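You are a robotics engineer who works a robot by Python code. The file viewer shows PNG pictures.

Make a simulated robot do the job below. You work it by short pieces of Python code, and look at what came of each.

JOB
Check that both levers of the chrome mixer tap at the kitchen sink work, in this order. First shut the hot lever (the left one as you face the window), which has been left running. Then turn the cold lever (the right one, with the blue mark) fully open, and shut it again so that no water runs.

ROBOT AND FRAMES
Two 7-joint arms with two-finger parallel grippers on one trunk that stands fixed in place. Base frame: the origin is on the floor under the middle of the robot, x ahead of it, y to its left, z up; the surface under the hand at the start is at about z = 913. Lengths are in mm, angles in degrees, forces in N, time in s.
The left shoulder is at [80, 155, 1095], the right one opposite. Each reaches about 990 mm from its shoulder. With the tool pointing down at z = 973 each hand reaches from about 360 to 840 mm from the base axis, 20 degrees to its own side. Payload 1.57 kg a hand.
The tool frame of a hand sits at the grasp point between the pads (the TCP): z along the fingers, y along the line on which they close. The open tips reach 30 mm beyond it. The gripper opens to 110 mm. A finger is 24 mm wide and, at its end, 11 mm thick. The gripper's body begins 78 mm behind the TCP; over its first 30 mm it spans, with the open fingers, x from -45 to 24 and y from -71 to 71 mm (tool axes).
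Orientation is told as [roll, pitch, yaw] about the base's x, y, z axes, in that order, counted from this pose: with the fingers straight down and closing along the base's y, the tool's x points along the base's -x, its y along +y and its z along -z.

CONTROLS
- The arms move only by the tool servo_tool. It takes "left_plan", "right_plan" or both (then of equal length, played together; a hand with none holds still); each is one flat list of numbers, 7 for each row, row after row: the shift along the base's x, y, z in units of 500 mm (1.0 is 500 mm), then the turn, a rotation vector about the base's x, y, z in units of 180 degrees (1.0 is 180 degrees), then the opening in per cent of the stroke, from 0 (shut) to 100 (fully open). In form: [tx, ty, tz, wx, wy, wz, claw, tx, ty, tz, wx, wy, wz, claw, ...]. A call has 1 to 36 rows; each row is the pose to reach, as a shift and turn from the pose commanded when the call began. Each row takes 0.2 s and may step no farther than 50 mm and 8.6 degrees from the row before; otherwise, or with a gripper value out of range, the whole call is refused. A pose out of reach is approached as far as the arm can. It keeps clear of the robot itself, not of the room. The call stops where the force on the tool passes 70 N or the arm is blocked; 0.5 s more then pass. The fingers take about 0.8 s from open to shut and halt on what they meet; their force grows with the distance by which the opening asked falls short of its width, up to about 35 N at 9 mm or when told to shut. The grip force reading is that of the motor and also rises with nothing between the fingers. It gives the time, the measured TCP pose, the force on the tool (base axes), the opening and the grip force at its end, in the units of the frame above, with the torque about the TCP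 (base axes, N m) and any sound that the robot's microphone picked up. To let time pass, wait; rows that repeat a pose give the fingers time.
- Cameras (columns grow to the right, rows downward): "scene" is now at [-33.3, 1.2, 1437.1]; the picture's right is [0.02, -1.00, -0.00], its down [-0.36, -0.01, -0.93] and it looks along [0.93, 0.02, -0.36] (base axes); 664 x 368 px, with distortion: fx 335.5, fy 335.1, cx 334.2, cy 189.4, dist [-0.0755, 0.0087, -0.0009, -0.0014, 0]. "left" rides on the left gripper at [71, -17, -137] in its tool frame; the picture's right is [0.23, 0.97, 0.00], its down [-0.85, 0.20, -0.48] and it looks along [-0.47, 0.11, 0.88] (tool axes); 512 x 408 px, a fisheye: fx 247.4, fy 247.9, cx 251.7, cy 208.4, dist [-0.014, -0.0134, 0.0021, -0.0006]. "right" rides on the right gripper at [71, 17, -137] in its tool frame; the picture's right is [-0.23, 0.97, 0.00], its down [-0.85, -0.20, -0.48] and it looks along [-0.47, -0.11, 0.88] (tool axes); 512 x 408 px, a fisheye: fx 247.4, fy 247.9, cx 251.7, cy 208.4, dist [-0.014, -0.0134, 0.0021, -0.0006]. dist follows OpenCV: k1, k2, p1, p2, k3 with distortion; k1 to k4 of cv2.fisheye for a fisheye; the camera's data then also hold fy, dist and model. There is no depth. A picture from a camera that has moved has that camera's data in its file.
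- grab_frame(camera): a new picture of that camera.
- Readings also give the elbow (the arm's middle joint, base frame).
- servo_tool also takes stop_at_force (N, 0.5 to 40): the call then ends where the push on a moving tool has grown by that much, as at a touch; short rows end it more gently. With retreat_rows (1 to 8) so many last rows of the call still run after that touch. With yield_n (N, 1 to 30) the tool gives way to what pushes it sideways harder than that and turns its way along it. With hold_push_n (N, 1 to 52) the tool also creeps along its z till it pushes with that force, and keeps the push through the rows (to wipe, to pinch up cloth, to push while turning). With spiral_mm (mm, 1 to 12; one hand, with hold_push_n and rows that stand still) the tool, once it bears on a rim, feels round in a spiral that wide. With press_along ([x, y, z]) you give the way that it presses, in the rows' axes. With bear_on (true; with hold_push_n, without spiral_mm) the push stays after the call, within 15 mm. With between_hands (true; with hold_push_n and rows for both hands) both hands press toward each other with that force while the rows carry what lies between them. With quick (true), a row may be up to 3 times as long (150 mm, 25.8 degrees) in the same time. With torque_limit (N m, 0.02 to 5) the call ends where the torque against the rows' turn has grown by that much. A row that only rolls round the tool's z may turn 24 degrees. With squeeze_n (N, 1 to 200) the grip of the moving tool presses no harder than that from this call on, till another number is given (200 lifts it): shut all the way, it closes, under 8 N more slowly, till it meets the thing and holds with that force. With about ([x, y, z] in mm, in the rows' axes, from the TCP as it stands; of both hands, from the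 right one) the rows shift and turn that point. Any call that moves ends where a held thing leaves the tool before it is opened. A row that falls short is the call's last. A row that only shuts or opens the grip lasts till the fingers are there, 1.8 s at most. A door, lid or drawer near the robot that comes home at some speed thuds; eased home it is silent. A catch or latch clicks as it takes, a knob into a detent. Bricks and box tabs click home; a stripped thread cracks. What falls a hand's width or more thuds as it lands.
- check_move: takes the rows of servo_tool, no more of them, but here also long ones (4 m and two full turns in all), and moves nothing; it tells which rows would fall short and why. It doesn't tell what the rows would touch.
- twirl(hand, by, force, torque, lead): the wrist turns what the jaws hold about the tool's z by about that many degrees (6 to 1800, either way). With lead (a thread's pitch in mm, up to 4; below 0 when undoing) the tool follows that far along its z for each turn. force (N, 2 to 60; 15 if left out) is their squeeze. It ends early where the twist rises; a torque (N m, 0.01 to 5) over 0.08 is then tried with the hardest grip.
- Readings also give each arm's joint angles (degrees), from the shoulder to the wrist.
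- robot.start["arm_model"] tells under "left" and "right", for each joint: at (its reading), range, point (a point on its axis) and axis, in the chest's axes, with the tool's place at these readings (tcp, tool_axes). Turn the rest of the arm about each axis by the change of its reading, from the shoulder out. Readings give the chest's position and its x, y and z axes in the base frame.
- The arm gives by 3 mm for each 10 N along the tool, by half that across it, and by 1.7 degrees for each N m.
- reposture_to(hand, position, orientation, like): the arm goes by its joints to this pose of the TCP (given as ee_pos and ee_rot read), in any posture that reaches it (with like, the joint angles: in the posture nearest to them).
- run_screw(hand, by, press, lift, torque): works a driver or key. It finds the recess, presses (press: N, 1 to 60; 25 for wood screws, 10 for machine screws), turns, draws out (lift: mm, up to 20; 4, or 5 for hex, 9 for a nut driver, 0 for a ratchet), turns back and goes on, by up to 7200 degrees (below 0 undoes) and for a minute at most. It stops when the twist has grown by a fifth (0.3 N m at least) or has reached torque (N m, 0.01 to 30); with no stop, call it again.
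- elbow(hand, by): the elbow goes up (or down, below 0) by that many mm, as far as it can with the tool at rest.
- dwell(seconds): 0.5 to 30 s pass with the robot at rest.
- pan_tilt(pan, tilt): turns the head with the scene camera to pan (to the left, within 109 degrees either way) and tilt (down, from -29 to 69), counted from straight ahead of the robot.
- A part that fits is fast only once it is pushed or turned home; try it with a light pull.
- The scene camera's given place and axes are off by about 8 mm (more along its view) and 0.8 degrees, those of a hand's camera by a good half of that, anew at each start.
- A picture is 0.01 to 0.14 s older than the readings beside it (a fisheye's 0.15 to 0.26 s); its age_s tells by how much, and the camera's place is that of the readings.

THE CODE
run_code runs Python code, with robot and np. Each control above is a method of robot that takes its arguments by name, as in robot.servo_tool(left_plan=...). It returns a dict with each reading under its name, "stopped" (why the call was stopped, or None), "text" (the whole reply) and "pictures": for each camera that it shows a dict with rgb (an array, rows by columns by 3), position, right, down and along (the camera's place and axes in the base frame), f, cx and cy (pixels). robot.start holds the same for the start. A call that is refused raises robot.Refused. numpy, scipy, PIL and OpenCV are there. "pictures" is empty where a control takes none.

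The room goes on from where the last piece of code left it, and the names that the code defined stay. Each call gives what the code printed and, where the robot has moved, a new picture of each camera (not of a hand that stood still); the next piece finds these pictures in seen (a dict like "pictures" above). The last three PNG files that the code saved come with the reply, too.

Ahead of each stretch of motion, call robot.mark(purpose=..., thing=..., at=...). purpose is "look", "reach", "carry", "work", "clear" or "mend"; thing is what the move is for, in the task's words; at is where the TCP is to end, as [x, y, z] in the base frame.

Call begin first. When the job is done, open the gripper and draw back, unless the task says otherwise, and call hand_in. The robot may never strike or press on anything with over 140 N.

Request:
begin()

```text
The code runs in /workdir/runs/start0.
time_s: 0.0
left_ee_pos: [486.0, 160.2, 1163.9]
left_ee_rot: [0.0, 0.2, 0.0]
left_contact_force: [0.3, 0.1, 0.8]
left_moment: [-0.03, -0.02, -0.01]
left_width: 110.0
left_grasp_force: 0.1
left_joint angles: [-7.4, 3.9, -1.2, 105.5, -9.5, 71.7, 9.2]
left_elbow: [146.4, 210.4, 1480.0]
right_ee_pos: [544.8, -316.7, 1211.4]
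right_ee_rot: [0.1, 0.1, 0.1]
right_contact_force: [0.2, 0.9, 0.3]
right_moment: [-0.04, 0.03, -0.03]
right_width: 110.1
right_grasp_force: 0.1
right_joint angles: [11.5, 12.3, -1.2, 82.7, -8.7, 82.9, -11.7]
right_elbow: [199.3, -239.3, 1461.4]
chest position: [83.4, 0.5, 1094.5]
chest axes: [[1.0, 0.0, -0.0027], [0.0, 1.0, 0.0003], [0.0027, -0.0003, 1.0]]
head pan, tilt: [0.9, 21.1]
at 0 s; pictures: scene, right, left
```

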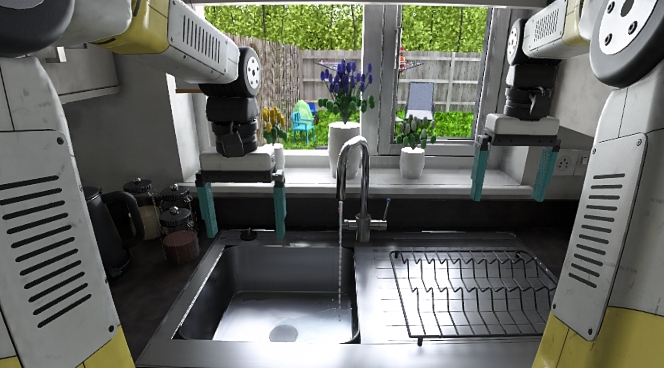

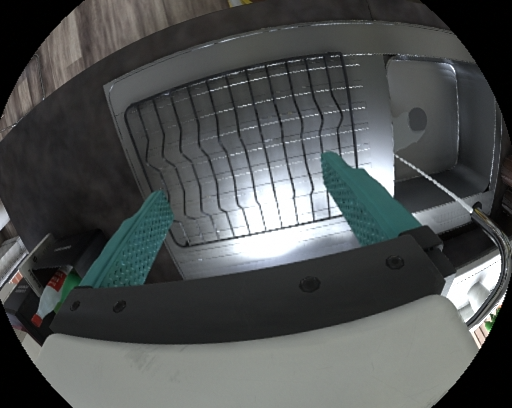

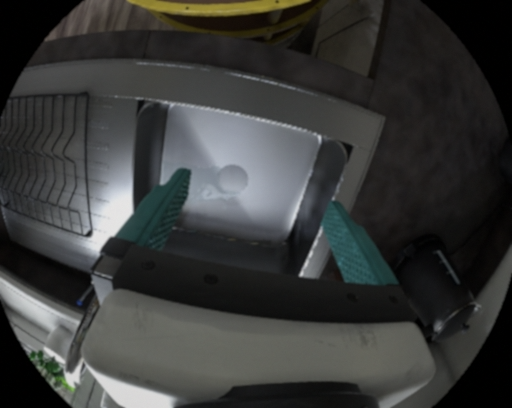

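```python
from PIL import Image
import cv2
s=robot.start
print(s.keys())
for k,p in s['pictures'].items():
    print(k,{a:(b if a!='rgb' else b.shape) for a,b in p.items()})
print(s['arm_model'])
def crop(p,box,sc,name):
    im=Image.fromarray(p['rgb'] if isinstance(p,dict) else p).crop(box)
    im=im.resize((im.width*sc,im.height*sc),Image.BICUBIC); im.save(name)
crop(s['pictures']['scene'],(310,125,420,260),8,'a.png')
crop(s['pictures']['scene'],(0,0,664,368),2,'b.png')
```

```text
dict_keys(['stopped', 'text', 'time_s', 'left_ee_pos', 'left_ee_rot', 'left_contact_force', 'left_moment', 'left_width', 'left_grasp_force', 'left_joint angles', 'left_elbow', 'right_ee_pos', 'right_ee_rot', 'right_contact_force', 'right_moment', 'right_width', 'right_grasp_force', 'right_joint angles', 'right_elbow', 'chest position', 'chest axes', 'head pan, tilt', 'pictures', 'arm_model'])
scene {'position': array([-3.3300e+01,  1.2000e+00,  1.4371e+03]), 'right': array([ 1.630e-02, -9.999e-01, -3.000e-04]), 'down': array([-0.3626, -0.0056, -0.9319]), 'along': array([ 0.9318,  0.0153, -0.3627]), 'f': 335.5, 'cx': 334.2, 'cy': 189.4, 'fy': 335.1, 'dist': array([-0.0755,  0.0087, -0.0009, -0.0014,  0.    ]), 'model': 'radial', 'age_s': 0.104, 'rgb': (368, 664, 3)}
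right {'position': array([ 472.4, -300.4, 1349. ]), 'right': array([2.272e-01, 9.738e-01, 9.000e-04]), 'down': array([ 0.8557, -0.2001,  0.4772]), 'along': array([ 0.4649, -0.1076, -0.8788]), 'f': 247.4, 'cx': 251.7, 'cy': 208.4, 'fy': 247.9, 'dist': array([-0.014 , -0.0134,  0.0021, -0.0006]), 'model': 'fisheye', 'age_s': 0.156, 'rgb': (408, 512, 3)}
left {'position': array([ 415.1,  144.2, 1300.3]), 'right': array([-2.270e-01,  9.739e-01,  8.000e-04]), 'down': array([0.8551, 0.1989, 0.4788]), 'along': array([ 0.4661,  0.1094, -0.8779]), 'f': 247.4, 'cx': 251.7, 'cy': 208.4, 'fy': 247.9, 'dist': array([-0.014 , -0.0134,  0.0021, -0.0006]), 'model': 'fisheye', 'age_s': 0.24, 'rgb': (408, 512, 3)}
{'left': {'at': [-7.39, 3.86, -1.24, 105.53, -9.52, 71.73, 9.22], 'range': [[-129.0, 129.0], [-84.0, 118.0], [-147.0, 147.0], [2.0, 147.0], [-164.0, 164.0], [-115.0, 115.0], [-172.0, 172.0]], 'point': [[-2.6, 131.4, -147.8], [-3.0, 155.3, 0.3], [4.6, 173.0, 116.4], [60.4, 209.9, 385.4], [177.5, 197.4, 387.1], [399.5, 161.4, 314.0], [399.8, 161.4, 244.0]], 'axis': [[-0.0027, 0.1596, 0.9872], [0.129, 0.979, -0.1579], [-0.0641, -0.1507, -0.9865], [0.1075, 0.9817, -0.1569], [-0.9387, 0.1522, 0.3092], [0.1602, 0.9871, 0.0004], [-0.0044, 0.0003, 1.0]], 'slides': [False, False, False, False, False, False, False], 'tcp': [400.6, 161.3, 71.0], 'tool_axes': [[-1.0, -0.0001, -0.0044], [-0.0001, 1.0, -0.0003], [0.0044, -0.0003, -1.0]]}, 'right': {'at': [11.49, 12.35, -1.2, 82.68, -8.73, 82.93, -11.74], 'range': [[-129.0, 129.0], [-84.0, 118.0], [-147.0, 147.0], [2.0, 147.0], [-164.0, 164.0], [-115.0, 115.0], [-172.0, 172.0]], 'point': [[-2.6, -130.8, -147.7], [-3.0, -154.7, 0.4], [21.4, -177.9, 113.1], [114.9, -239.0, 366.8], [226.4, -268.1, 391.4], [456.3, -315.9, 363.4], [456.6, -315.9, 293.4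]], 'axis': [[0.0027, 0.159, -0.9873], [0.1987, 0.9675, 0.1564], [0.207, -0.1974, 0.9582], [0.2187, 0.964, 0.1513], [0.9722, -0.2019, -0.1187], [0.2034, 0.9791, 0.0006], [0.0044, -0.0003, -1.0]], 'slides': [False, False, False, False, False, False, False], 'tcp': [457.4, -316.0, 120.4], 'tool_axes': [[-1.0, 0.0, -0.0044], [0.0, 1.0, -0.0003], [0.0044, -0.0003, -1.0]]}}
at 0 s; pictures: a.png, b.png
```

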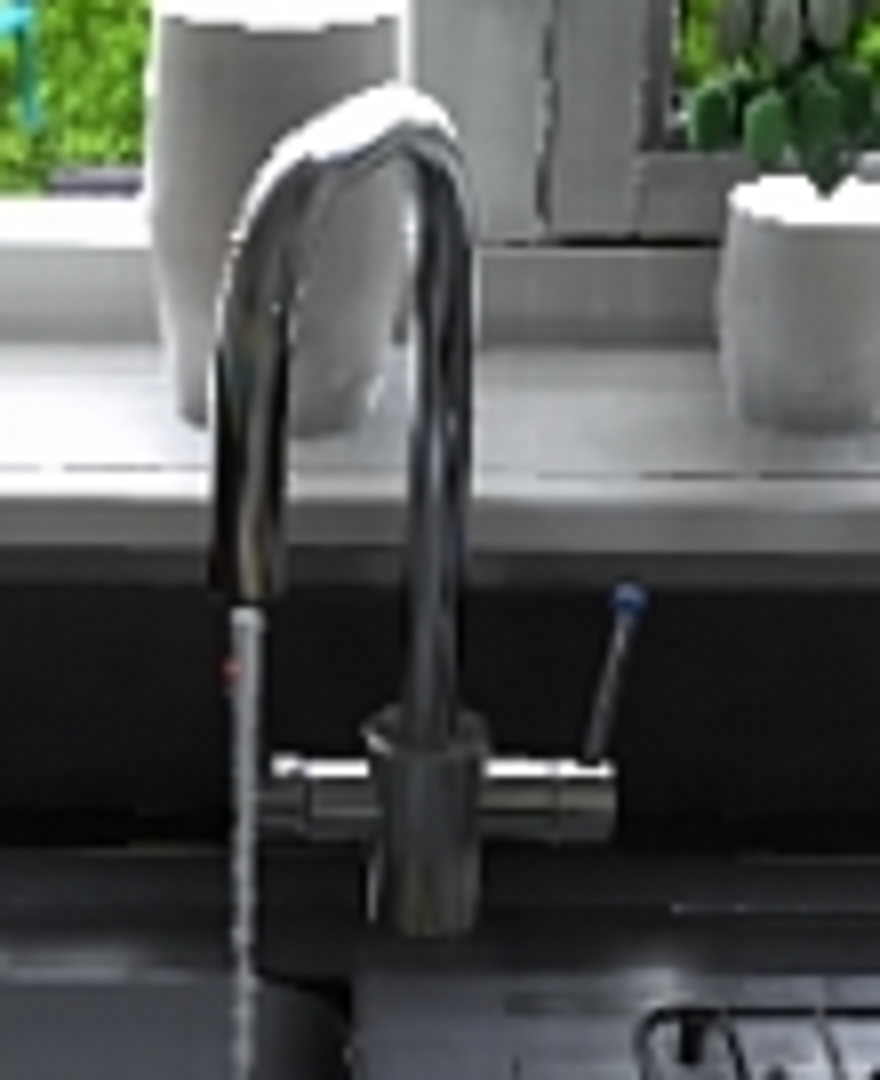

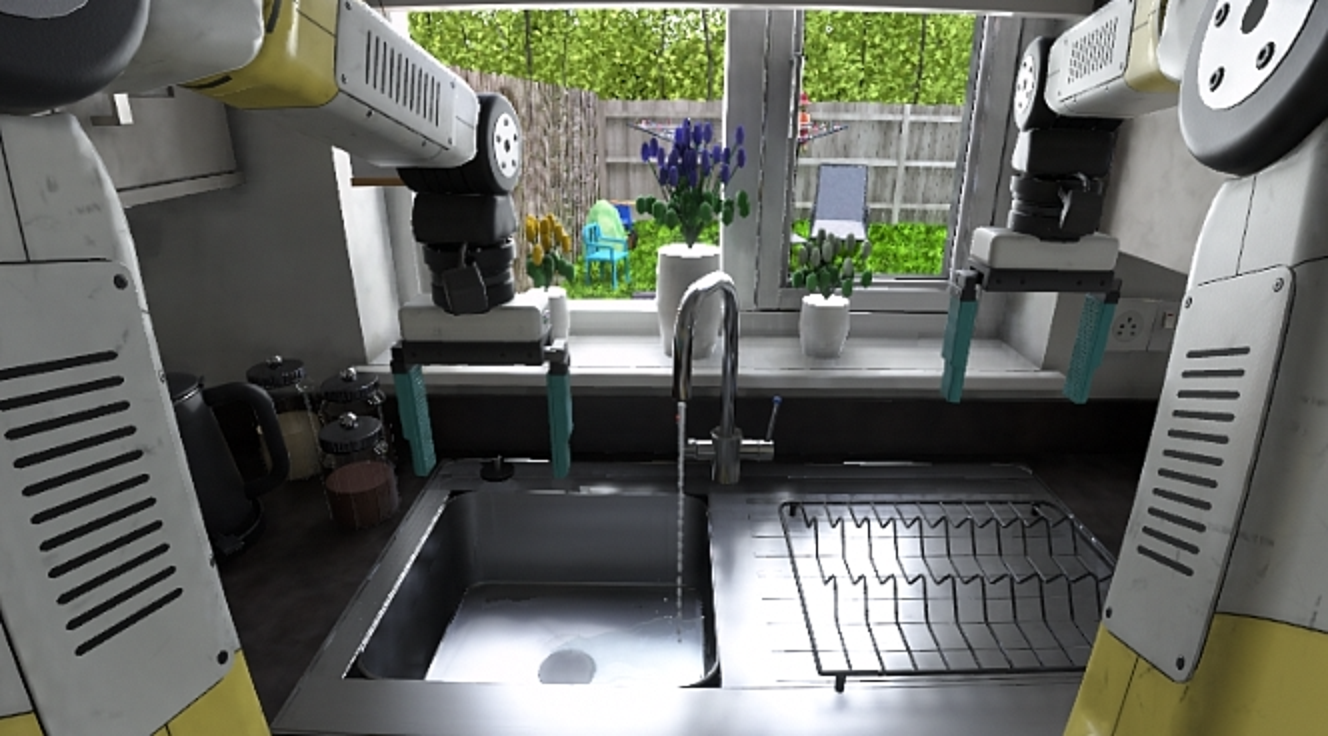

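```python
def Kof(p): return np.array([[p['f'],0,p['cx']],[0,p['fy'],p['cy']],[0,0,1.]])
def ray(p,u,v):
    pt=np.array([[[u,v]]],float)
    if p['model']=='fisheye': n=cv2.fisheye.undistortPoints(pt,Kof(p),np.array(p['dist'],float))[0,0]
    else: n=cv2.undistortPoints(pt,Kof(p),np.array(p['dist'],float))[0,0]
    d=n[0]*np.array(p['right'])+n[1]*np.array(p['down'])+np.array(p['along'])
    return np.array(p['position'],float),d/np.linalg.norm(d)
def proj(p,P):
    P=np.atleast_2d(np.array(P,float))-p['position']
    C=np.stack([P@p['right'],P@p['down'],P@p['along']],1)
    if p['model']=='fisheye':
        r=np.hypot(C[:,0],C[:,1]); th=np.arctan2(r,C[:,2]); k=p['dist']
        td=th*(1+k[0]*th**2+k[1]*th**4+k[2]*th**6+k[3]*th**8)
        return np.stack([p['cx']+p['f']*td*C[:,0]/r,p['cy']+p['fy']*td*C[:,1]/r],1)
    return cv2.projectPoints(C,np.zeros(3),np.zeros(3),Kof(p),np.array(p['dist'],float))[0][:,0]
def hit(p,u,v,ax,val):
    o,d=ray(p,u,v); return o+d*(val-o[ax])/d[ax]
def tri(rays):
    A=np.zeros((3,3));b=np.zeros(3)
    for o,d in rays:
        M=np.eye(3)-np.outer(d,d);A+=M;b+=M@o
    P=np.linalg.solve(A,b)
    return P,[np.linalg.norm(np.cross(P-o,d)) for o,d in rays]
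np.set_printoptions(precision=1,suppress=True)
S0=s['pictures']['scene']
def c2(u,v): return (310+u/8-0.5,125+v/8-0.5)
B=hit(S0,*c2(425,936),2,915); print('base front',B)
X=B[0]+22
for n,(u,v) in dict(hubR=(614,800),hubL=(255,800),blue=(628,600),red=(236,670),top=(425,730),rootR=(592,765),baseL=(368,900),baseR=(480,900)).items():
    print(n,hit(S0,*c2(u,v),0,X))
ims=[robot.grab_frame(camera='scene')['pictures']['scene']['rgb'].astype(float) for i in range(6)]
m=np.mean(ims,0); m=(255*(m/255)**0.6).astype(np.uint8)
crop(m,(325,185,400,250),14,'a.png')
crop((255*(s['pictures']['left']['rgb']/255)**0.6).astype(np.uint8),(20,230,160,400),6,'b.png')
crop((255*(s['pictures']['right']['rgb']/255)**0.6).astype(np.uint8),(380,140,512,350),5,'c.png')
```

```text
base front [867.6 -71.3 915. ]
hubR [ 889.6 -144.   962.7]
hubL [889.6  -5.7 961.9]
blue [ 889.6 -144.4 1046.4]
red [ 889.6    1.9 1016.8]
top [889.6 -70.2 992.2]
rootR [ 889.6 -134.6  977.7]
baseL [889.6 -50.3 918.3]
baseR [889.6 -94.1 918.5]
at 0 s; pictures: a.png, b.png, c.png
```

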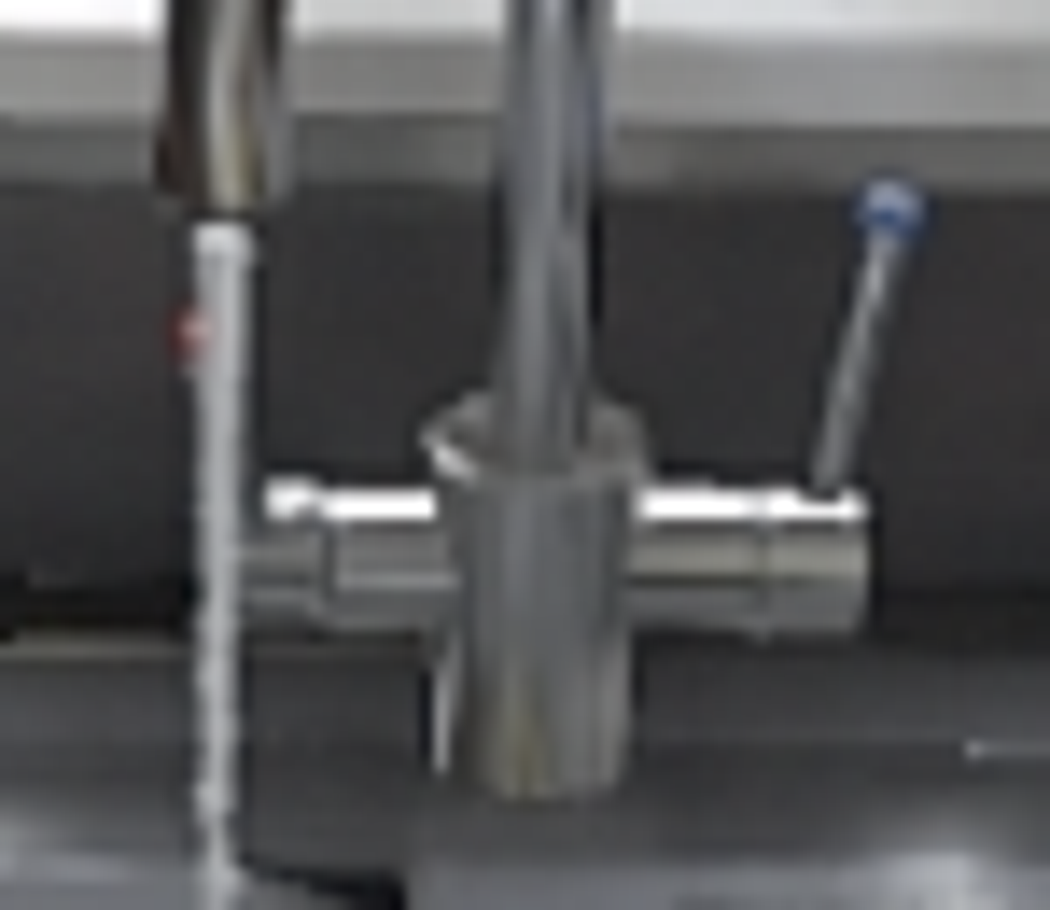

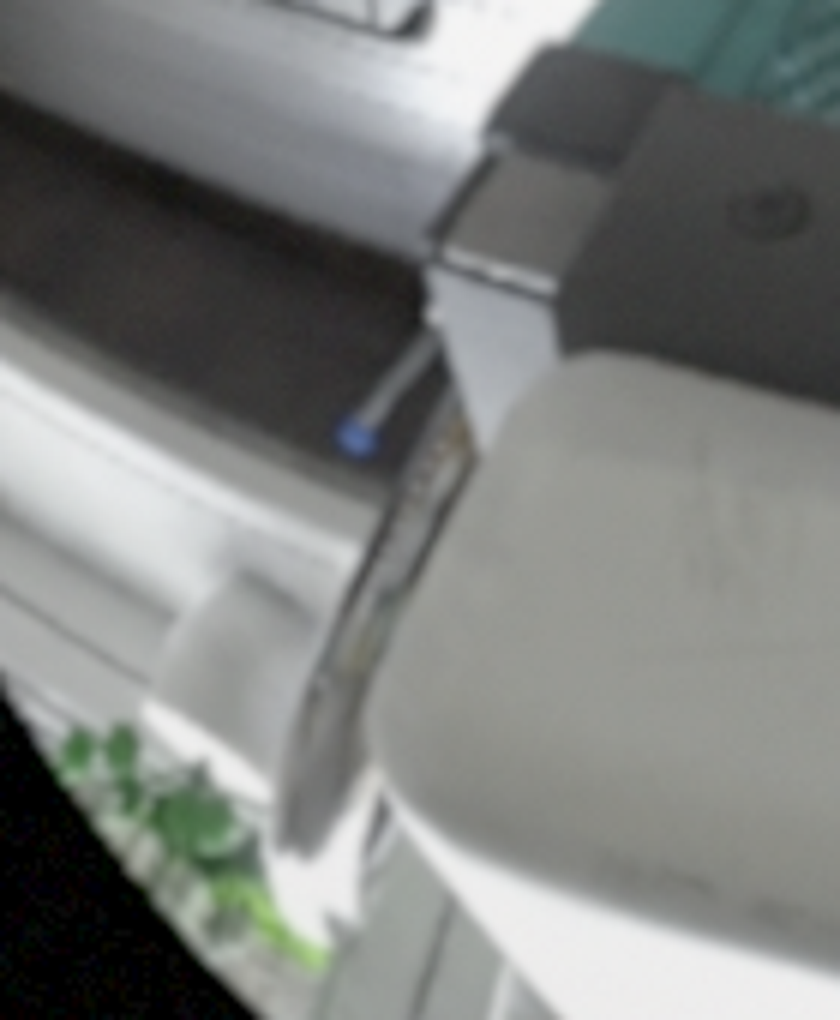

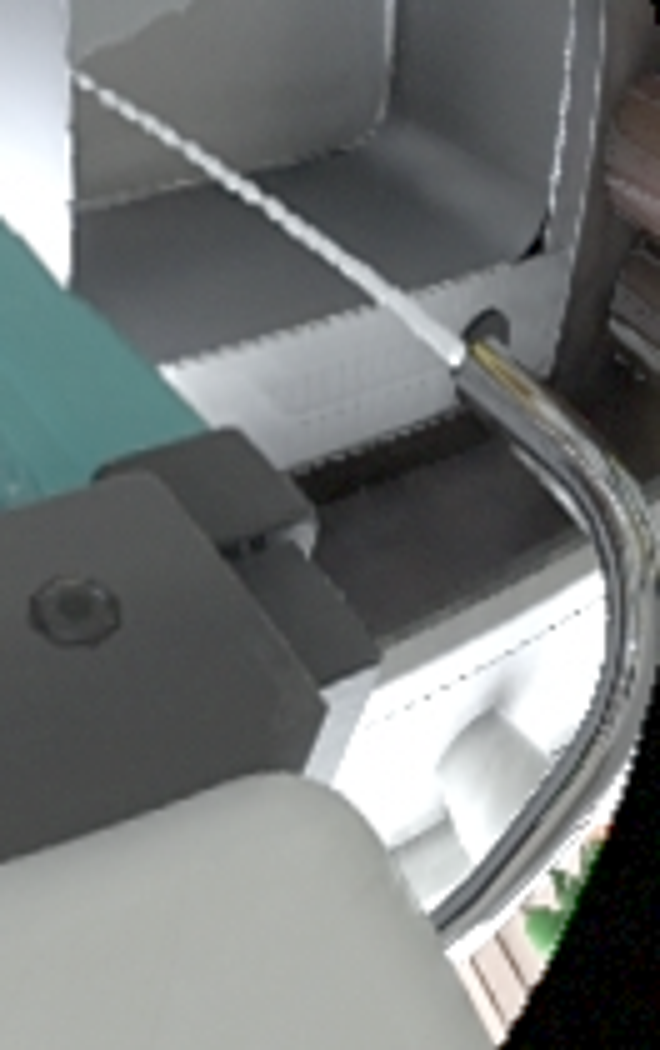

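```python
L0=s['pictures']['left'];R0=s['pictures']['right']
def cc(box,sc,u,v): return (box[0]+u/sc-0.5,box[1]+v/sc-0.5)
print('blue',tri([ray(S0,*cc((325,185),14,890,208)),ray(L0,*cc((20,230),6,357,436))]))
print('spout',tri([ray(S0,*cc((325,185),14,222,212)),ray(R0,*cc((380,140),5,468,360))]))
for x in (800,820,840,860,880): print('red',hit(S0,*cc((325,185),14,197,333),0,x))
for z in (1010,1020,1030,1040): print('sill front top',hit(S0,400,186.5,2,z), 'sill underside', hit(S0,400,193.5,2,z-20))
print('wall/counter',hit(S0,400,228,2,913),hit(S0,260,228,2,913))
for u,v in [(219,231),(514,232),(137,366),(225,245),(354,247),(172,339),(360,343)]: print(u,v,hit(S0,u,v,2,915))
```

```text
blue (array([ 868. , -138.7, 1046.1]), [np.float64(9.557872468298608), np.float64(9.557872468298335)])
spout (array([ 672.9,   -3.6, 1131.4]), [np.float64(5.812258922569518), np.float64(5.812258922569911)])
red [ 800.     3.  1057.5]
red [ 820.     3.  1048.4]
red [ 840.     3.1 1039.3]
red [ 860.     3.1 1030.2]
red [ 880.     3.1 1021.1]
sill front top [1096.3 -217.3 1010. ] sill underside [1078.4 -215.8  990. ]
sill front top [1069.9 -212.2 1020. ] sill underside [1053.6 -210.9 1000. ]
sill front top [1043.4 -207.1 1030. ] sill underside [1028.7 -206.1 1010. ]
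sill front top [1017. -202. 1040.] sill underside [1003.8 -201.2 1020. ]
wall/counter [ 961.1 -202.   913. ] [953.9 264.8 913. ]
219 231 [925.6 394.3 915. ]
514 232 [ 929.1 -575.7  915. ]
137 366 [395.2 374.4 915. ]
225 245 [837.8 346.1 915. ]
354 247 [834.8 -43.6 915. ]
172 339 [464.6 338.1 915. ]
360 343 [466.6 -41.9 915. ]
at 0 s; pictures: none, as the robot has not moved
```

```python
from scipy.spatial.transform import Rotation as Rot, Slerp
from scipy.interpolate import CubicSpline
RD=np.diag([-1.,1,-1])
def Rof(rpy): return Rot.from_euler('xyz',rpy,degrees=True).as_matrix()@RD
def rpy_of(R): return Rot.from_matrix(R@RD).as_euler('xyz',degrees=True)
last=s
def pose(h,r=None):
    r=r or last
    return np.array(r[h+'_ee_pos'],float),Rof(r[h+'_ee_rot']),float(r[h+'_width'])
def rows(h,Ps,Rs,Gs,base=None):
    p0,R0_,_=base or pose(h)
    out=[]
    for P,R,g in zip(Ps,Rs,Gs):
        out+=list((np.array(P)-p0)/500)+list(Rot.from_matrix(R@R0_.T).as_rotvec(degrees=True)/180)+[float(np.clip(g,0,100))]
    return [float(x) for x in out]
def ease(n):
    t=np.arange(1,n+1)/n
    return 0.5-0.5*np.cos(np.pi*t)
def path(h,P,R,g,n,via=None,g0=None):
    p0,R0_,w=pose(h)
    if g0 is None: g0=w/1.1
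    e=ease(n); P=np.array(P,float)
    if via is None: Ps=[p0+(P-p0)*t for t in e]
    else: Ps=[(1-t)**2*p0+2*t*(1-t)*np.array(via,float)+t*t*P for t in e]
    Rs=Slerp([0,1],Rot.from_matrix([R0_,R]))(np.clip(e,0,1)).as_matrix()
    return Ps,Rs,[g0+(g-g0)*t for t in e]
def show(r,h):
    print(r['stopped'],'t',r['time_s'])
    for k in ('ee_pos','ee_rot','contact_force','moment','width','grasp_force','joint angles','elbow'): print(' ',k,r.get(h+'_'+k))
RL=Rof([0,-55,-58]); print(np.round(RL,3).tolist())
preL=np.array([808,15,1030])-105*RL[:,2]; print(preL)
plan=rows('left',*path('left',preL,RL,0,16))
print(robot.check_move(left_plan=plan)['text'])
print(robot.check_move(left_plan=rows('left',[preL,[808,15,1030],[875,10,1040]],[RL]*3,[0]*3))['text'])
RR=Rof([0,-50,0])
print(robot.check_move(right_plan=rows('right',[[790,-145,1115],[880,-142,1045],[820,-142,1022],[795,-142,962]],[RR]*4,[40]*4))['text'])
```

```text
[[-0.304, 0.848, 0.434], [0.486, 0.53, -0.695], [-0.819, 0.0, -0.574]]
[ 762.4   87.9 1090.2]
every row is in reach
every row is in reach
every row is in reach
at 0 s; pictures: scene
```

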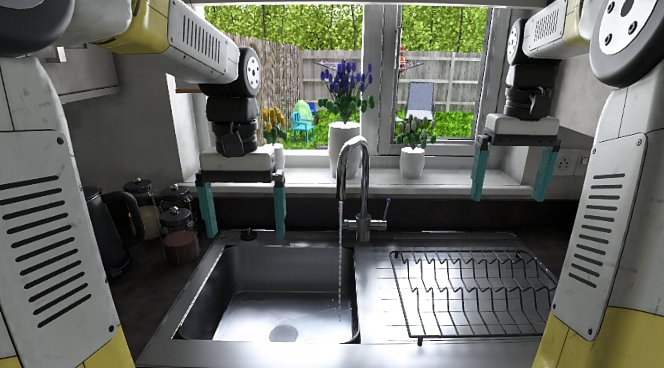

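```python
robot.mark(purpose='reach',thing='hot lever',at=[float(x) for x in preL])
last=robot.servo_tool(left_plan=plan); show(last,'left')
```

```text
None t 4.5
  ee_pos [760.9, 88.0, 1089.6]
  ee_rot [0.0, -55.0, -58.1]
  contact_force [-0.1, 0.1, 0.0]
  moment [0.01, 0.01, 0.04]
  width 0.0
  grasp_force 27.4
  joint angles [24.1, 37.6, 24.9, 85.5, 40.6, 41.2, -94.8]
  elbow [331.9, 292.8, 1366.5]
at 4 s; pictures: scene, left
```

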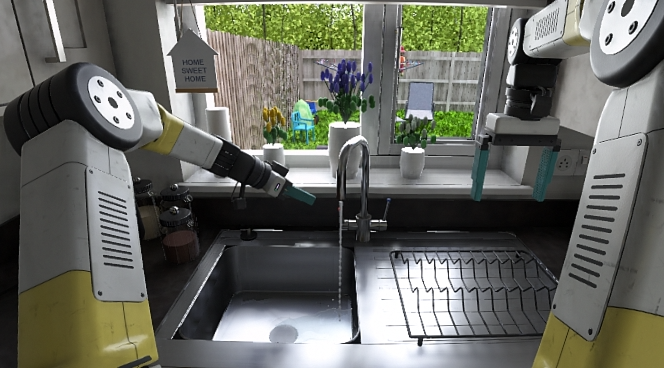

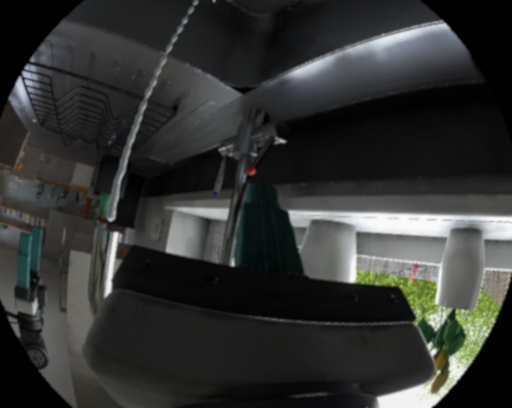

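```python
def avg(cam,n=6,g=0.55):
    ps=[robot.grab_frame(camera=cam)['pictures'][cam] for i in range(n)]
    p=dict(ps[-1]); m=np.mean([q['rgb'].astype(float) for q in ps[1:]],0)
    p['rgb']=(255*(m/255)**g).astype(np.uint8); return p
L1=avg('left');S1=avg('scene')
print({a:b for a,b in L1.items() if a!='rgb'})
crop(L1,(200,95,310,205),9,'a.png')
crop(S1,(260,160,410,250),7,'b.png')
Image.fromarray(L1['rgb'][::-1,::-1]).resize((1024,816),Image.BICUBIC).save('c.png')
```

```text
{'position': array([ 665.7,  208.8, 1109.7]), 'right': array([ 0.8,  0.6, -0.2]), 'down': array([0.2, 0. , 1. ]), 'along': array([ 0.6, -0.8, -0.1]), 'f': 247.4, 'cx': 251.7, 'cy': 208.4, 'fy': 247.9, 'dist': array([-0., -0.,  0., -0.]), 'model': 'fisheye', 'age_s': 0.243}
at 4 s; pictures: a.png, b.png, c.png
```

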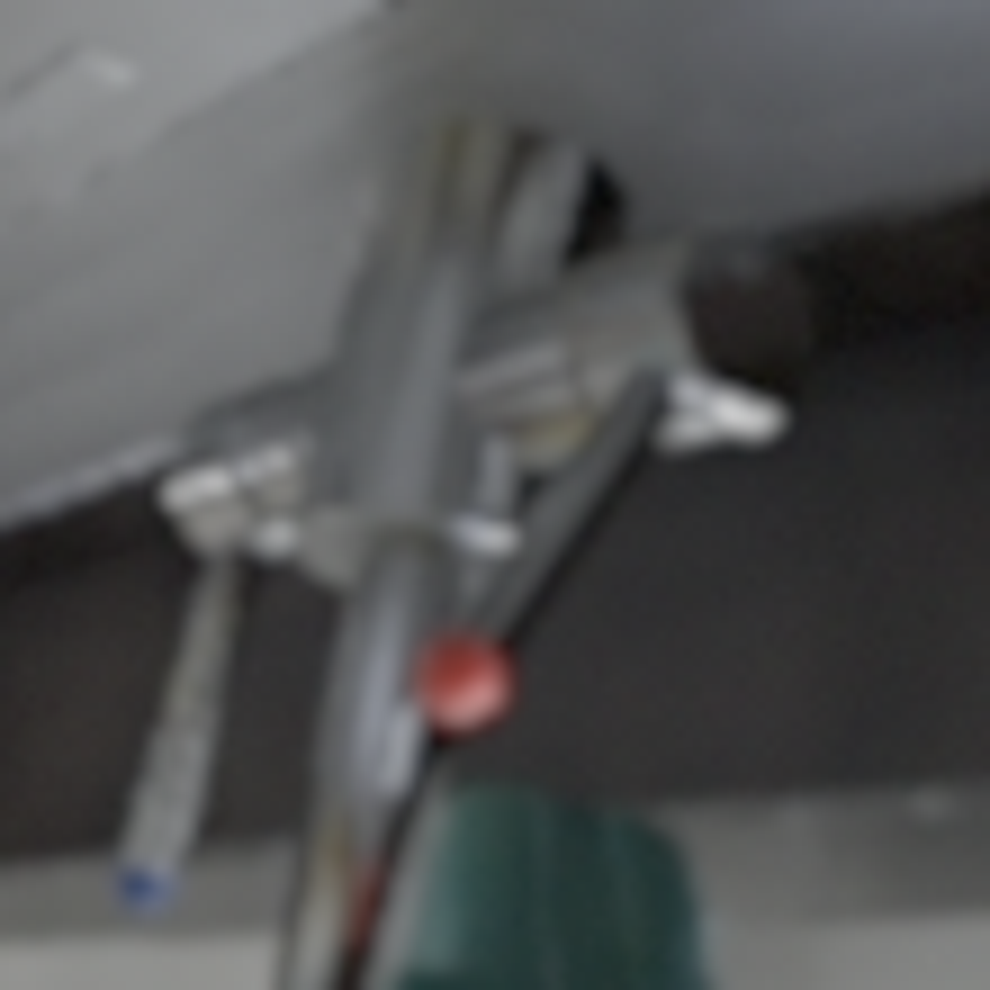

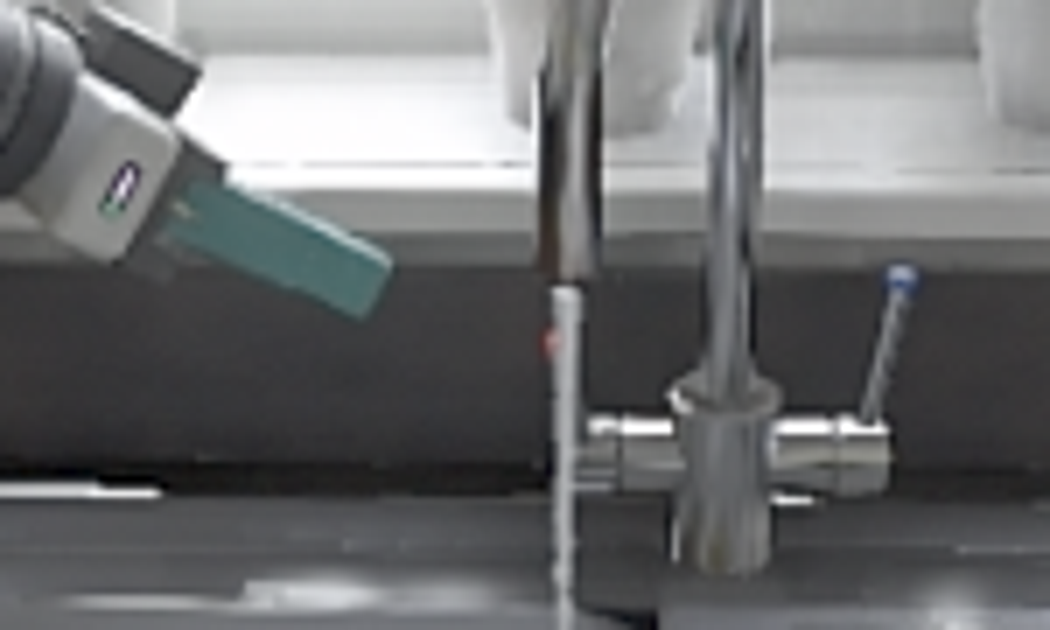

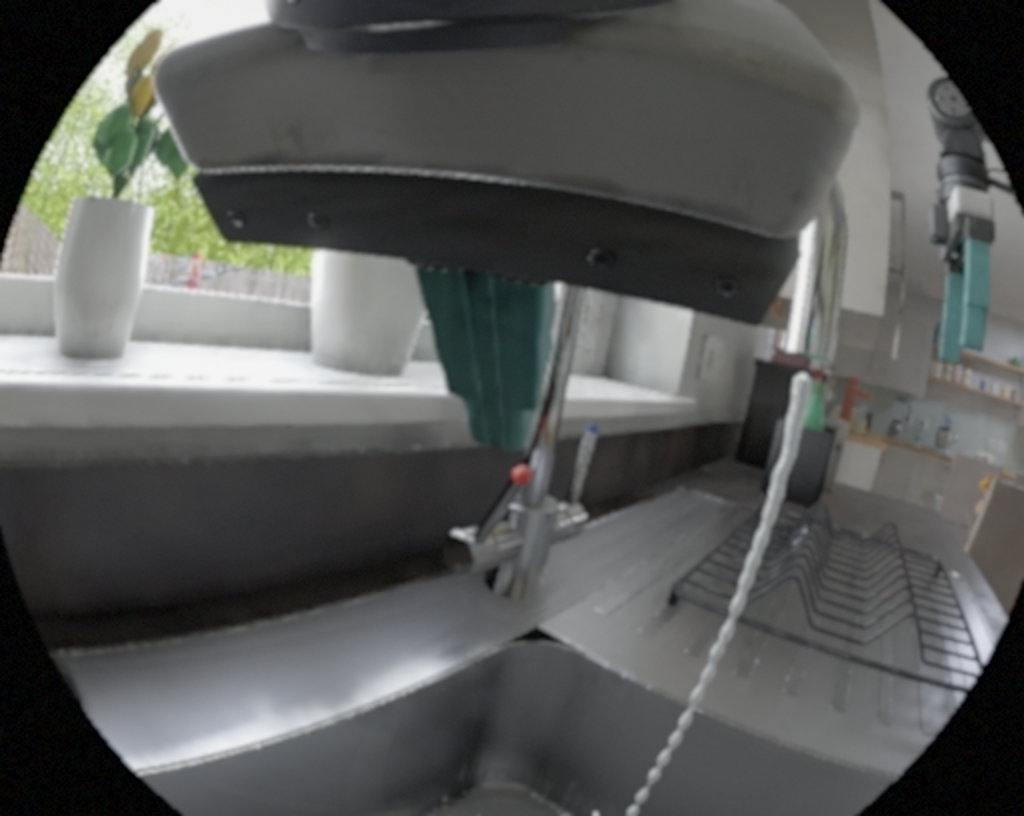

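```python
l1=lambda u,v: ray(L1,*cc((200,95),9,u,v))
s1=lambda u,v: ray(S1,*cc((260,160),7,u,v))
print('blue L0,L1',tri([l1(146,888),ray(L0,*cc((20,230),6,357,436))]))
print('blue S,L1',tri([l1(146,888),s1(901,279)]))
print('red',tri([l1(466,682),s1(556,342)]))
print('hubL end',tri([l1(752,335),s1(570,456)]))
print('top',tri([l1(405,555),s1(724,395)]))
print('spout',tri([ray(L1,511.5-803/2,407.5-370/2),s1(567,282)]))
p,R,_=pose('left')
for x in (-12,12):
  for y in (-11,0,11):
    P=p+R@np.array([x,y,30.])
    print(x,y,P,(proj(S1,P)[0]+.5-[260,160])*7,(proj(L1,P)[0]+.5-[200,95])*9)
# sill
for u,v in [(300,385),(300,420),(300,455),(100,385),(100,422),(100,462)]:
    print('sill',u,v,[hit(L1,511.5-u/2,407.5-v/2,0,x) for x in (920,940,960)])
for v in (186,193,198): print([hit(S1,380,v,0,x) for x in (920,940,960)])
print('corner',hit(L1,511.5-535/2,407.5-630/2,2,915),hit(S1,354,247,2,915))
```

```text
blue L0,L1 (array([ 852.2, -126.3, 1048.2]), [np.float64(2.7767154834149417), np.float64(2.7767154834150296)])
blue S,L1 (array([ 864.6, -141.2, 1052. ]), [np.float64(4.842526150781223), np.float64(4.842526150781121)])
red (array([ 820.5,    2.4, 1042.4]), [np.float64(4.88174020109856), np.float64(4.8817402010984425)])
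hubL end (array([860.9,  -3.5, 973.3]), [np.float64(2.385535810706366), np.float64(2.385535810706358)])
top (array([ 855.8,  -68. , 1002.2]), [np.float64(4.90746018272763), np.float64(4.907460182727948)])
spout (array([ 691.6,   -1.7, 1124.4]), [np.float64(4.036550653885652), np.float64(4.036550653885939)])
-12 -11 [ 768.2   55.5 1082.2] [413.5 315.3] [309.6 934.2]
-12 0 [ 777.5   61.3 1082.2] [399.6 305.1] [437.8 960.6]
-12 11 [ 786.9   67.1 1082.2] [385.9 295.2] [564.7 986.9]
12 -11 [ 760.9   67.2 1062.6] [382.  371.1] [369.3 669.4]
12 0 [ 770.2   73.  1062.6] [368.4 360.4] [504.4 698.6]
12 11 [ 779.6   78.8 1062.6] [355.  349.9] [637.8 728.3]
sill 300 385 [array([ 920. ,   84.8, 1062.8]), array([ 940. ,   75. , 1059.1]), array([ 960. ,   65.3, 1055.4])]
sill 300 420 [array([ 920. ,   82.3, 1042.4]), array([ 940. ,   72.3, 1037.2]), array([ 960. ,   62.4, 1031.9])]
sill 300 455 [array([ 920. ,   80.2, 1021.3]), array([ 940. ,   70.1, 1014.4]), array([ 960. ,   59.9, 1007.4])]
sill 100 385 [array([ 920. ,  201.1, 1058.9]), array([ 940. ,  200.5, 1054.9]), array([ 960. ,  199.8, 1050.9])]
sill 100 422 [array([ 920. ,  200.7, 1041. ]), array([ 940. ,  200. , 1035.6]), array([ 960. ,  199.4, 1030.2])]
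sill 100 462 [array([ 920. ,  201.2, 1020.8]), array([ 940. ,  200.6, 1013.8]), array([ 960. ,  200. , 1006.8])]
[array([ 920. , -121.9, 1077.7]), array([ 940. , -124.4, 1070.1]), array([ 960. , -127. , 1062.6])]
[array([ 920. , -123. , 1054.8]), array([ 940. , -125.6, 1046.7]), array([ 960. , -128.2, 1038.7])]
[array([ 920. , -123.8, 1038.2]), array([ 940. , -126.5, 1029.8]), array([ 960. , -129.1, 1021.4])]
corner [818.3 -50.2 915. ] [834.5 -43.3 915. ]
at 4 s; pictures: none, as the robot has not moved
```

```python
from PIL import ImageDraw
def overlay(p,box,sc,pts,g=1.0):
    im=Image.fromarray((255*(p['rgb']/255)**g).astype(np.uint8)).crop(box)
    im=im.resize((im.width*sc,im.height*sc),Image.BICUBIC); d=ImageDraw.Draw(im)
    out=[]
    for P in pts:
        u,v=(proj(p,P)[0]+.5-box[:2])*sc; d.ellipse([u-3,v-3,u+3,v+3],outline=(255,0,0)); out.append((round(u),round(v)))
    return im,out
def tips(h,r,ys):
    p,R,_=pose(h,r); return [p+R@np.array([x,y,30.]) for x in (12,-12) for y in ys]
ys=(-66,-55,55,66)
a,o=overlay(S0,(185,160,300,250),8,tips('left',s,ys),0.7);print(o)
b,o=overlay(S0,(460,125,575,215),8,tips('right',s,ys),0.7);print(o)
im=Image.new('RGB',(920,1440));im.paste(a,(0,0));im.paste(b,(0,720));im.save('a.png')
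a,o=overlay(L0,(130,150,390,270),5,tips('left',s,ys),0.6);print(o);a.save('b.png')
a,o=overlay(R0,(120,135,380,255),5,tips('right',s,ys),0.6);print(o);a.save('c.png')
```

```text
[(810, 688), (760, 687), (265, 680), (216, 679), (826, 633), (777, 633), (300, 627), (253, 626)]
[(659, 667), (615, 667), (164, 666), (118, 666), (606, 627), (563, 627), (126, 625), (81, 625)]
[(181, 22), (252, 35), (978, 194), (1041, 210), (167, 171), (235, 184), (926, 327), (987, 340)]
[(234, 293), (296, 278), (1016, 119), (1086, 106), (287, 423), (348, 410), (1033, 267), (1100, 253)]
at 4 s; pictures: a.png, b.png, c.png
```

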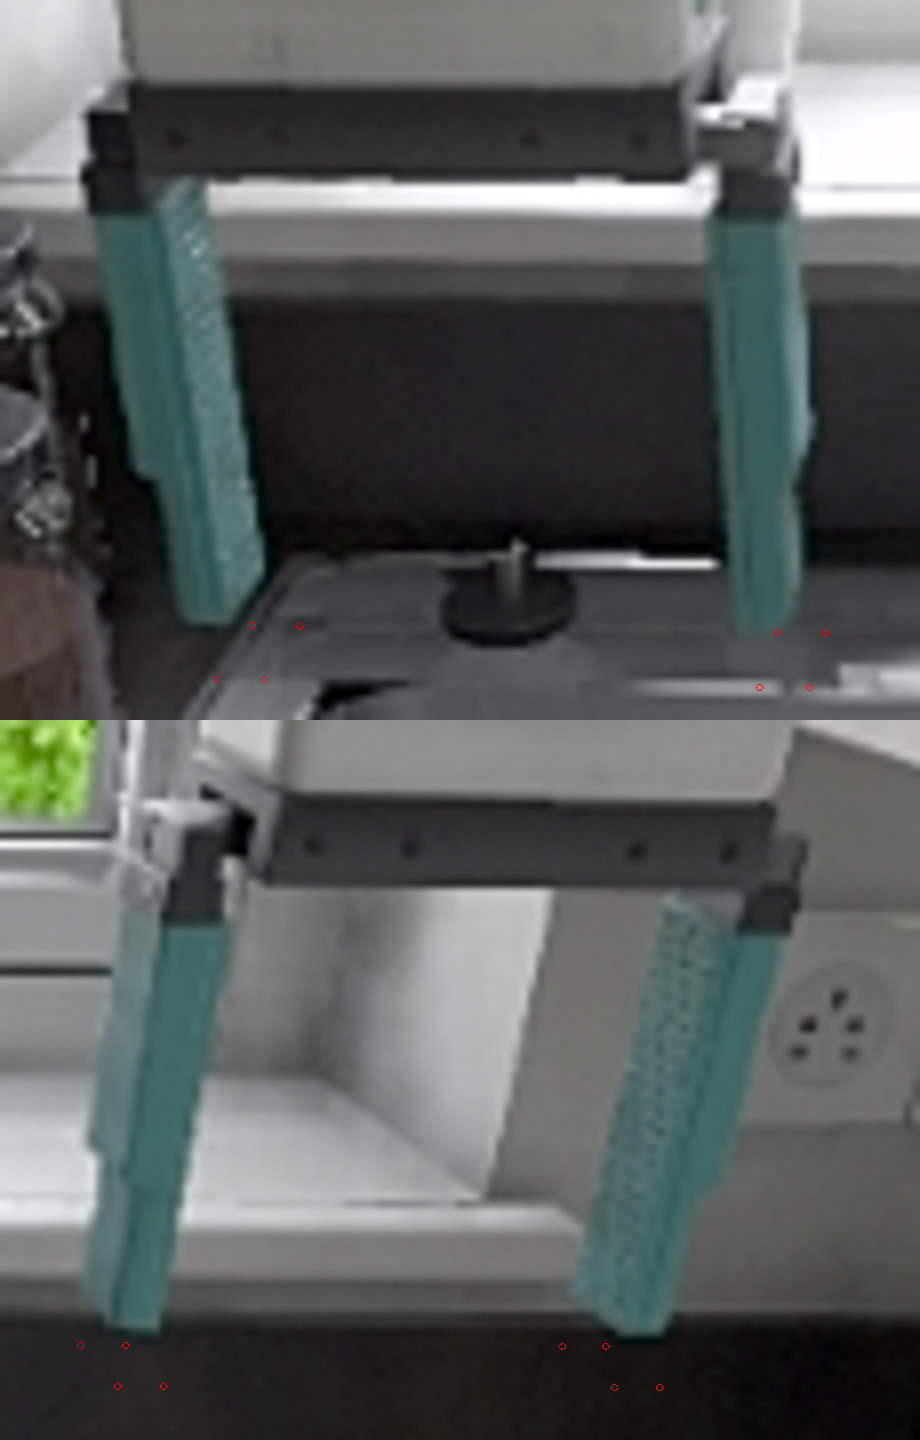

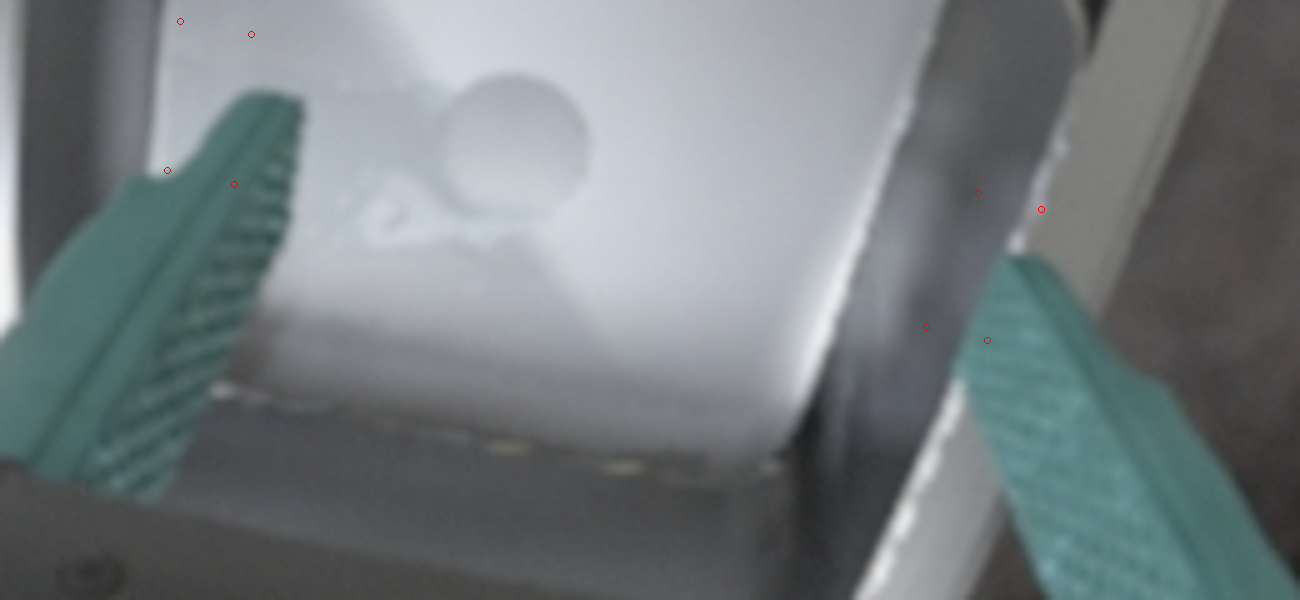

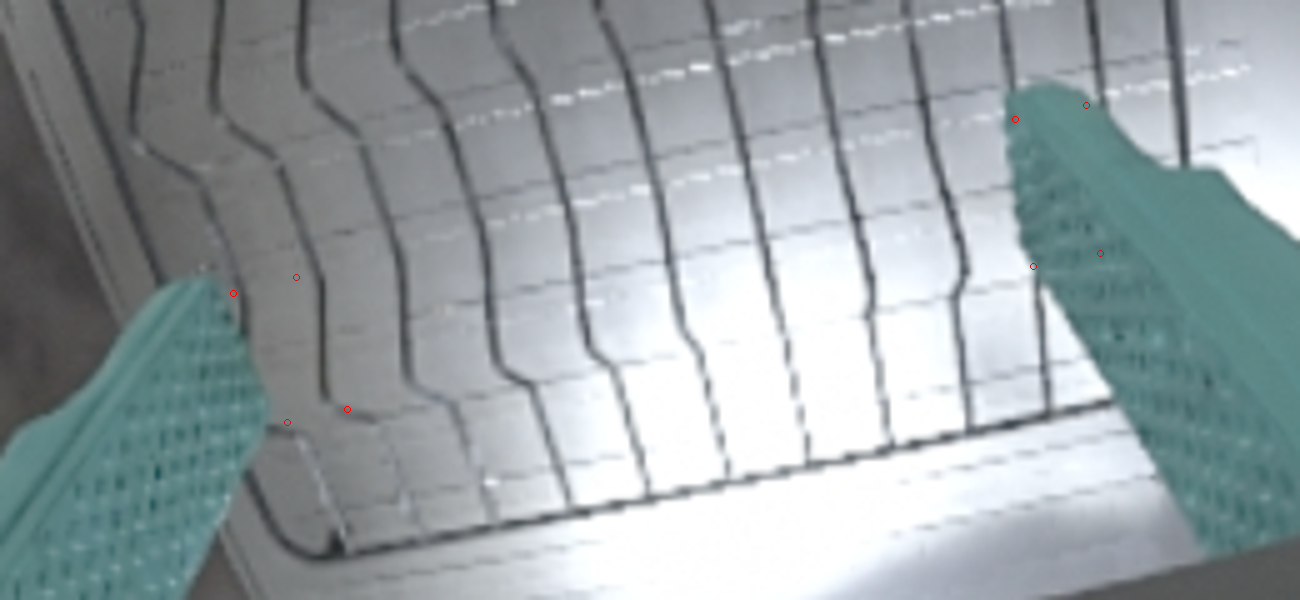

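```python
from scipy.optimize import least_squares
def corr(p,x):
    q=dict(p); A=np.stack([p['right'],p['down'],p['along']],1)
    q['position']=p['position']+A@x[:3]
    A2=A@Rot.from_rotvec(x[3:6],degrees=True).as_matrix()
    q['right'],q['down'],q['along']=A2.T
    return q
r1=last
def T(h,r,v): p,R,_=pose(h,r); return p+R@np.array(v,float)
known=[ # cam, pic, P, uv
('scene',S0,T('left',s,(12,-66,30)),cc((185,160),8,785,630)),('scene',S0,T('left',s,(12,-55,30)),cc((185,160),8,735,630)),
('scene',S0,T('left',s,(12,55,30)),cc((185,160),8,224,625)),('scene',S0,T('left',s,(12,66,30)),cc((185,160),8,176,623)),
('scene',S0,T('left',s,(-12,55,30)),cc((185,160),8,266,572)),
('scene',S0,T('right',s,(12,-66,30)),cc((460,125),8,666,616)),('scene',S0,T('right',s,(12,-55,30)),cc((460,125),8,620,616)),
('scene',S0,T('right',s,(12,55,30)),cc((460,125),8,157,612)),('scene',S0,T('right',s,(12,66,30)),cc((460,125),8,112,611)),
('scene',S0,T('right',s,(-12,-55,30)),cc((460,125),8,568,578)),
('scene',S1,T('left',r1,(-12,-11,30)),cc((260,160),7,392,266)),('scene',S1,T('left',r1,(12,-11,30)),cc((260,160),7,360,323)),
('left',L0,T('left',s,(12,-55,30)),cc((130,150),5,304,97)),('left',L0,T('left',s,(-12,-55,30)),cc((130,150),5,287,243)),
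('left',L0,T('left',s,(12,55,30)),cc((130,150),5,1004,250)),('left',L0,T('left',s,(-12,55,30)),cc((130,150),5,952,372)),
('left',L1,T('left',r1,(12,0,30)),cc((200,95),9,565,797)),
('right',R0,T('right',s,(12,-55,30)),cc((120,135),5,218,270)),('right',R0,T('right',s,(-12,-55,30)),cc((120,135),5,273,412)),
('right',R0,T('right',s,(12,55,30)),cc((120,135),5,1003,88)),('right',R0,T('right',s,(-12,55,30)),cc((120,135),5,1019,245)),
]
feat={'blue':[('scene',S1,cc((260,160),7,901,279)),('left',L0,cc((20,230),6,357,436)),('left',L1,cc((200,95),9,146,884))],
'red':[('scene',S1,cc((260,160),7,558,342)),('left',L1,cc((200,95),9,466,682))],
'spout':[('scene',S1,cc((260,160),7,567,280)),('left',L1,(511.5-803/2,407.5-370/2)),('right',R0,cc((380,140),5,470,362))],
'hubL':[('scene',S1,cc((260,160),7,570,456)),('left',L1,cc((200,95),9,752,340))],
'top':[('scene',S1,cc((260,160),7,724,393)),('left',L1,cc((200,95),9,405,560))],
}
def BA():
    cams=['scene','left','right']; names=list(feat)
    x0=np.concatenate([np.zeros(18)]+[tri([ray(p,*uv) for c,p,uv in feat[n]])[0] for n in names])
    sig=np.array([8,8,16,.8,.8,.8]+[4.5,4.5,9,.45,.45,.45]*2)
    def f(x):
        C={c:x[6*i:6*i+6] for i,c in enumerate(cams)}; r=list(x[:18]/sig)
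        for c,p,P,uv in known: r+=list((proj(corr(p,C[c]),P)[0]-uv)/(0.6 if c=='scene' else 1.5))
        for i,n in enumerate(names):
            for c,p,uv in feat[n]: r+=list((proj(corr(p,C[c]),x[18+3*i:21+3*i])[0]-uv)/0.7)
        return np.array(r)
    o=least_squares(f,x0); C={c:o.x[6*i:6*i+6] for i,c in enumerate(cams)}
    sd=np.sqrt(np.diag(np.linalg.inv(o.jac.T@o.jac)))
    print('cost',o.cost,'max',np.abs(o.fun).max()); print(C)
    F={n:o.x[18+3*i:21+3*i] for i,n in enumerate(names)}
    for i,n in enumerate(names): print(n,F[n],sd[18+3*i:21+3*i])
    return C,F
C,F=BA()
Sc=corr(S1,C['scene']);Lc=corr(L1,C['left'])
print('base front',hit(Sc,*cc((260,160),7,722,574),2,914))
print('corner',hit(Lc,511.5-535/2,407.5-630/2,2,914),hit(Sc,354,247,2,914))
for v in (385,420,455): print([hit(Lc,511.5-300/2,407.5-v/2,0,x) for x in (900,920,940)])
for v in (186,193,198): print([hit(Sc,380,v,0,x) for x in (900,920,940)])
```

```text
cost 14.308277993641973 max 1.910537841462582
{'scene': array([-1. ,  3.3, 11.6, -1. ,  0.5, -0.2]), 'left': array([-5.4, -6.9, -7.7,  0.2, -0.2,  0.1]), 'right': array([ 7.1,  0.5, 17.2, -0. , -0.1,  0.2])}
blue [ 854.4 -145.5 1040. ] [2.1 2.2 1.7]
red [ 814.5   -5.4 1028.9] [2.  2.2 1.3]
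spout [ 679.6   -6.3 1115.7] [1.1 1.5 0.9]
hubL [858.5 -12.  958.4] [2.8 2.4 2.2]
top [848.8 -74.9 989.2] [2.4 2.5 1.8]
base front [831.8 -76.  914. ]
corner [803.  -41.3 914. ] [801.1 -49.2 914. ]
[array([ 900. ,   90.9, 1059. ]), array([ 920. ,   81. , 1055.2]), array([ 940. ,   71.2, 1051.4])]
[array([ 900. ,   88.5, 1039.4]), array([ 920. ,   78.5, 1034. ]), array([ 940. ,   68.4, 1028.6])]
[array([ 900. ,   86.5, 1019. ]), array([ 920. ,   76.3, 1011.9]), array([ 940. ,   66.1, 1004.9])]
[array([ 900. , -126.2, 1063.6]), array([ 920. , -129. , 1055.7]), array([ 940. , -131.8, 1047.8])]
[array([ 900. , -127.5, 1041.1]), array([ 920. , -130.4, 1032.7]), array([ 940. , -133.2, 1024.3])]
[array([ 900. , -128.5, 1024.8]), array([ 920. , -131.3, 1016. ]), array([ 940. , -134.2, 1007.2])]
at 4 s; pictures: none, as the robot has not moved
```

```python
HX,HZ,LR=854.,958.,82.
def tipat(th,y,r=LR): t=np.radians(th); return np.array([HX-r*np.sin(t),y,HZ+r*np.cos(t)])
RL=Rof([0,-55,-75])
offL=-RL@np.array([-5,17,15.])
P=tipat(29,-5.5)+offL+[-15,0,-4]; print(P)
plan=rows('left',*path('left',P,RL,0,8,g0=0))
print(robot.check_move(left_plan=plan)['text'])
robot.mark(purpose='reach',thing='hot lever',at=[float(x) for x in P])
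last=robot.servo_tool(left_plan=plan); show(last,'left')
r2=last
L2=avg('left');S2=avg('scene')
a,o=overlay(corr(L2,C['left']),(190,90,370,260),6,[F['red'],F['blue'],F['hubL'],tipat(0,-5.5)]);a.save('a.png');print(o)
crop(S2,(260,160,410,250),7,'b.png')
```

```text
[ 778.9    4.7 1030.2]
every row is in reach
None t 6.3
  ee_pos [780.1, 4.6, 1031.3]
  ee_rot [-0.2, -55.2, -74.7]
  contact_force [0.6, 0.5, 1.2]
  moment [0.02, 0.0, -0.02]
  width 0.0
  grasp_force 27.0
  joint angles [16.1, 52.0, 25.1, 70.5, 32.6, 51.5, -97.2]
  elbow [402.6, 262.9, 1292.5]
[(651, 810), (449, 885), (925, 415), (864, 940)]
at 6 s; pictures: scene, left, a.png, b.png
```

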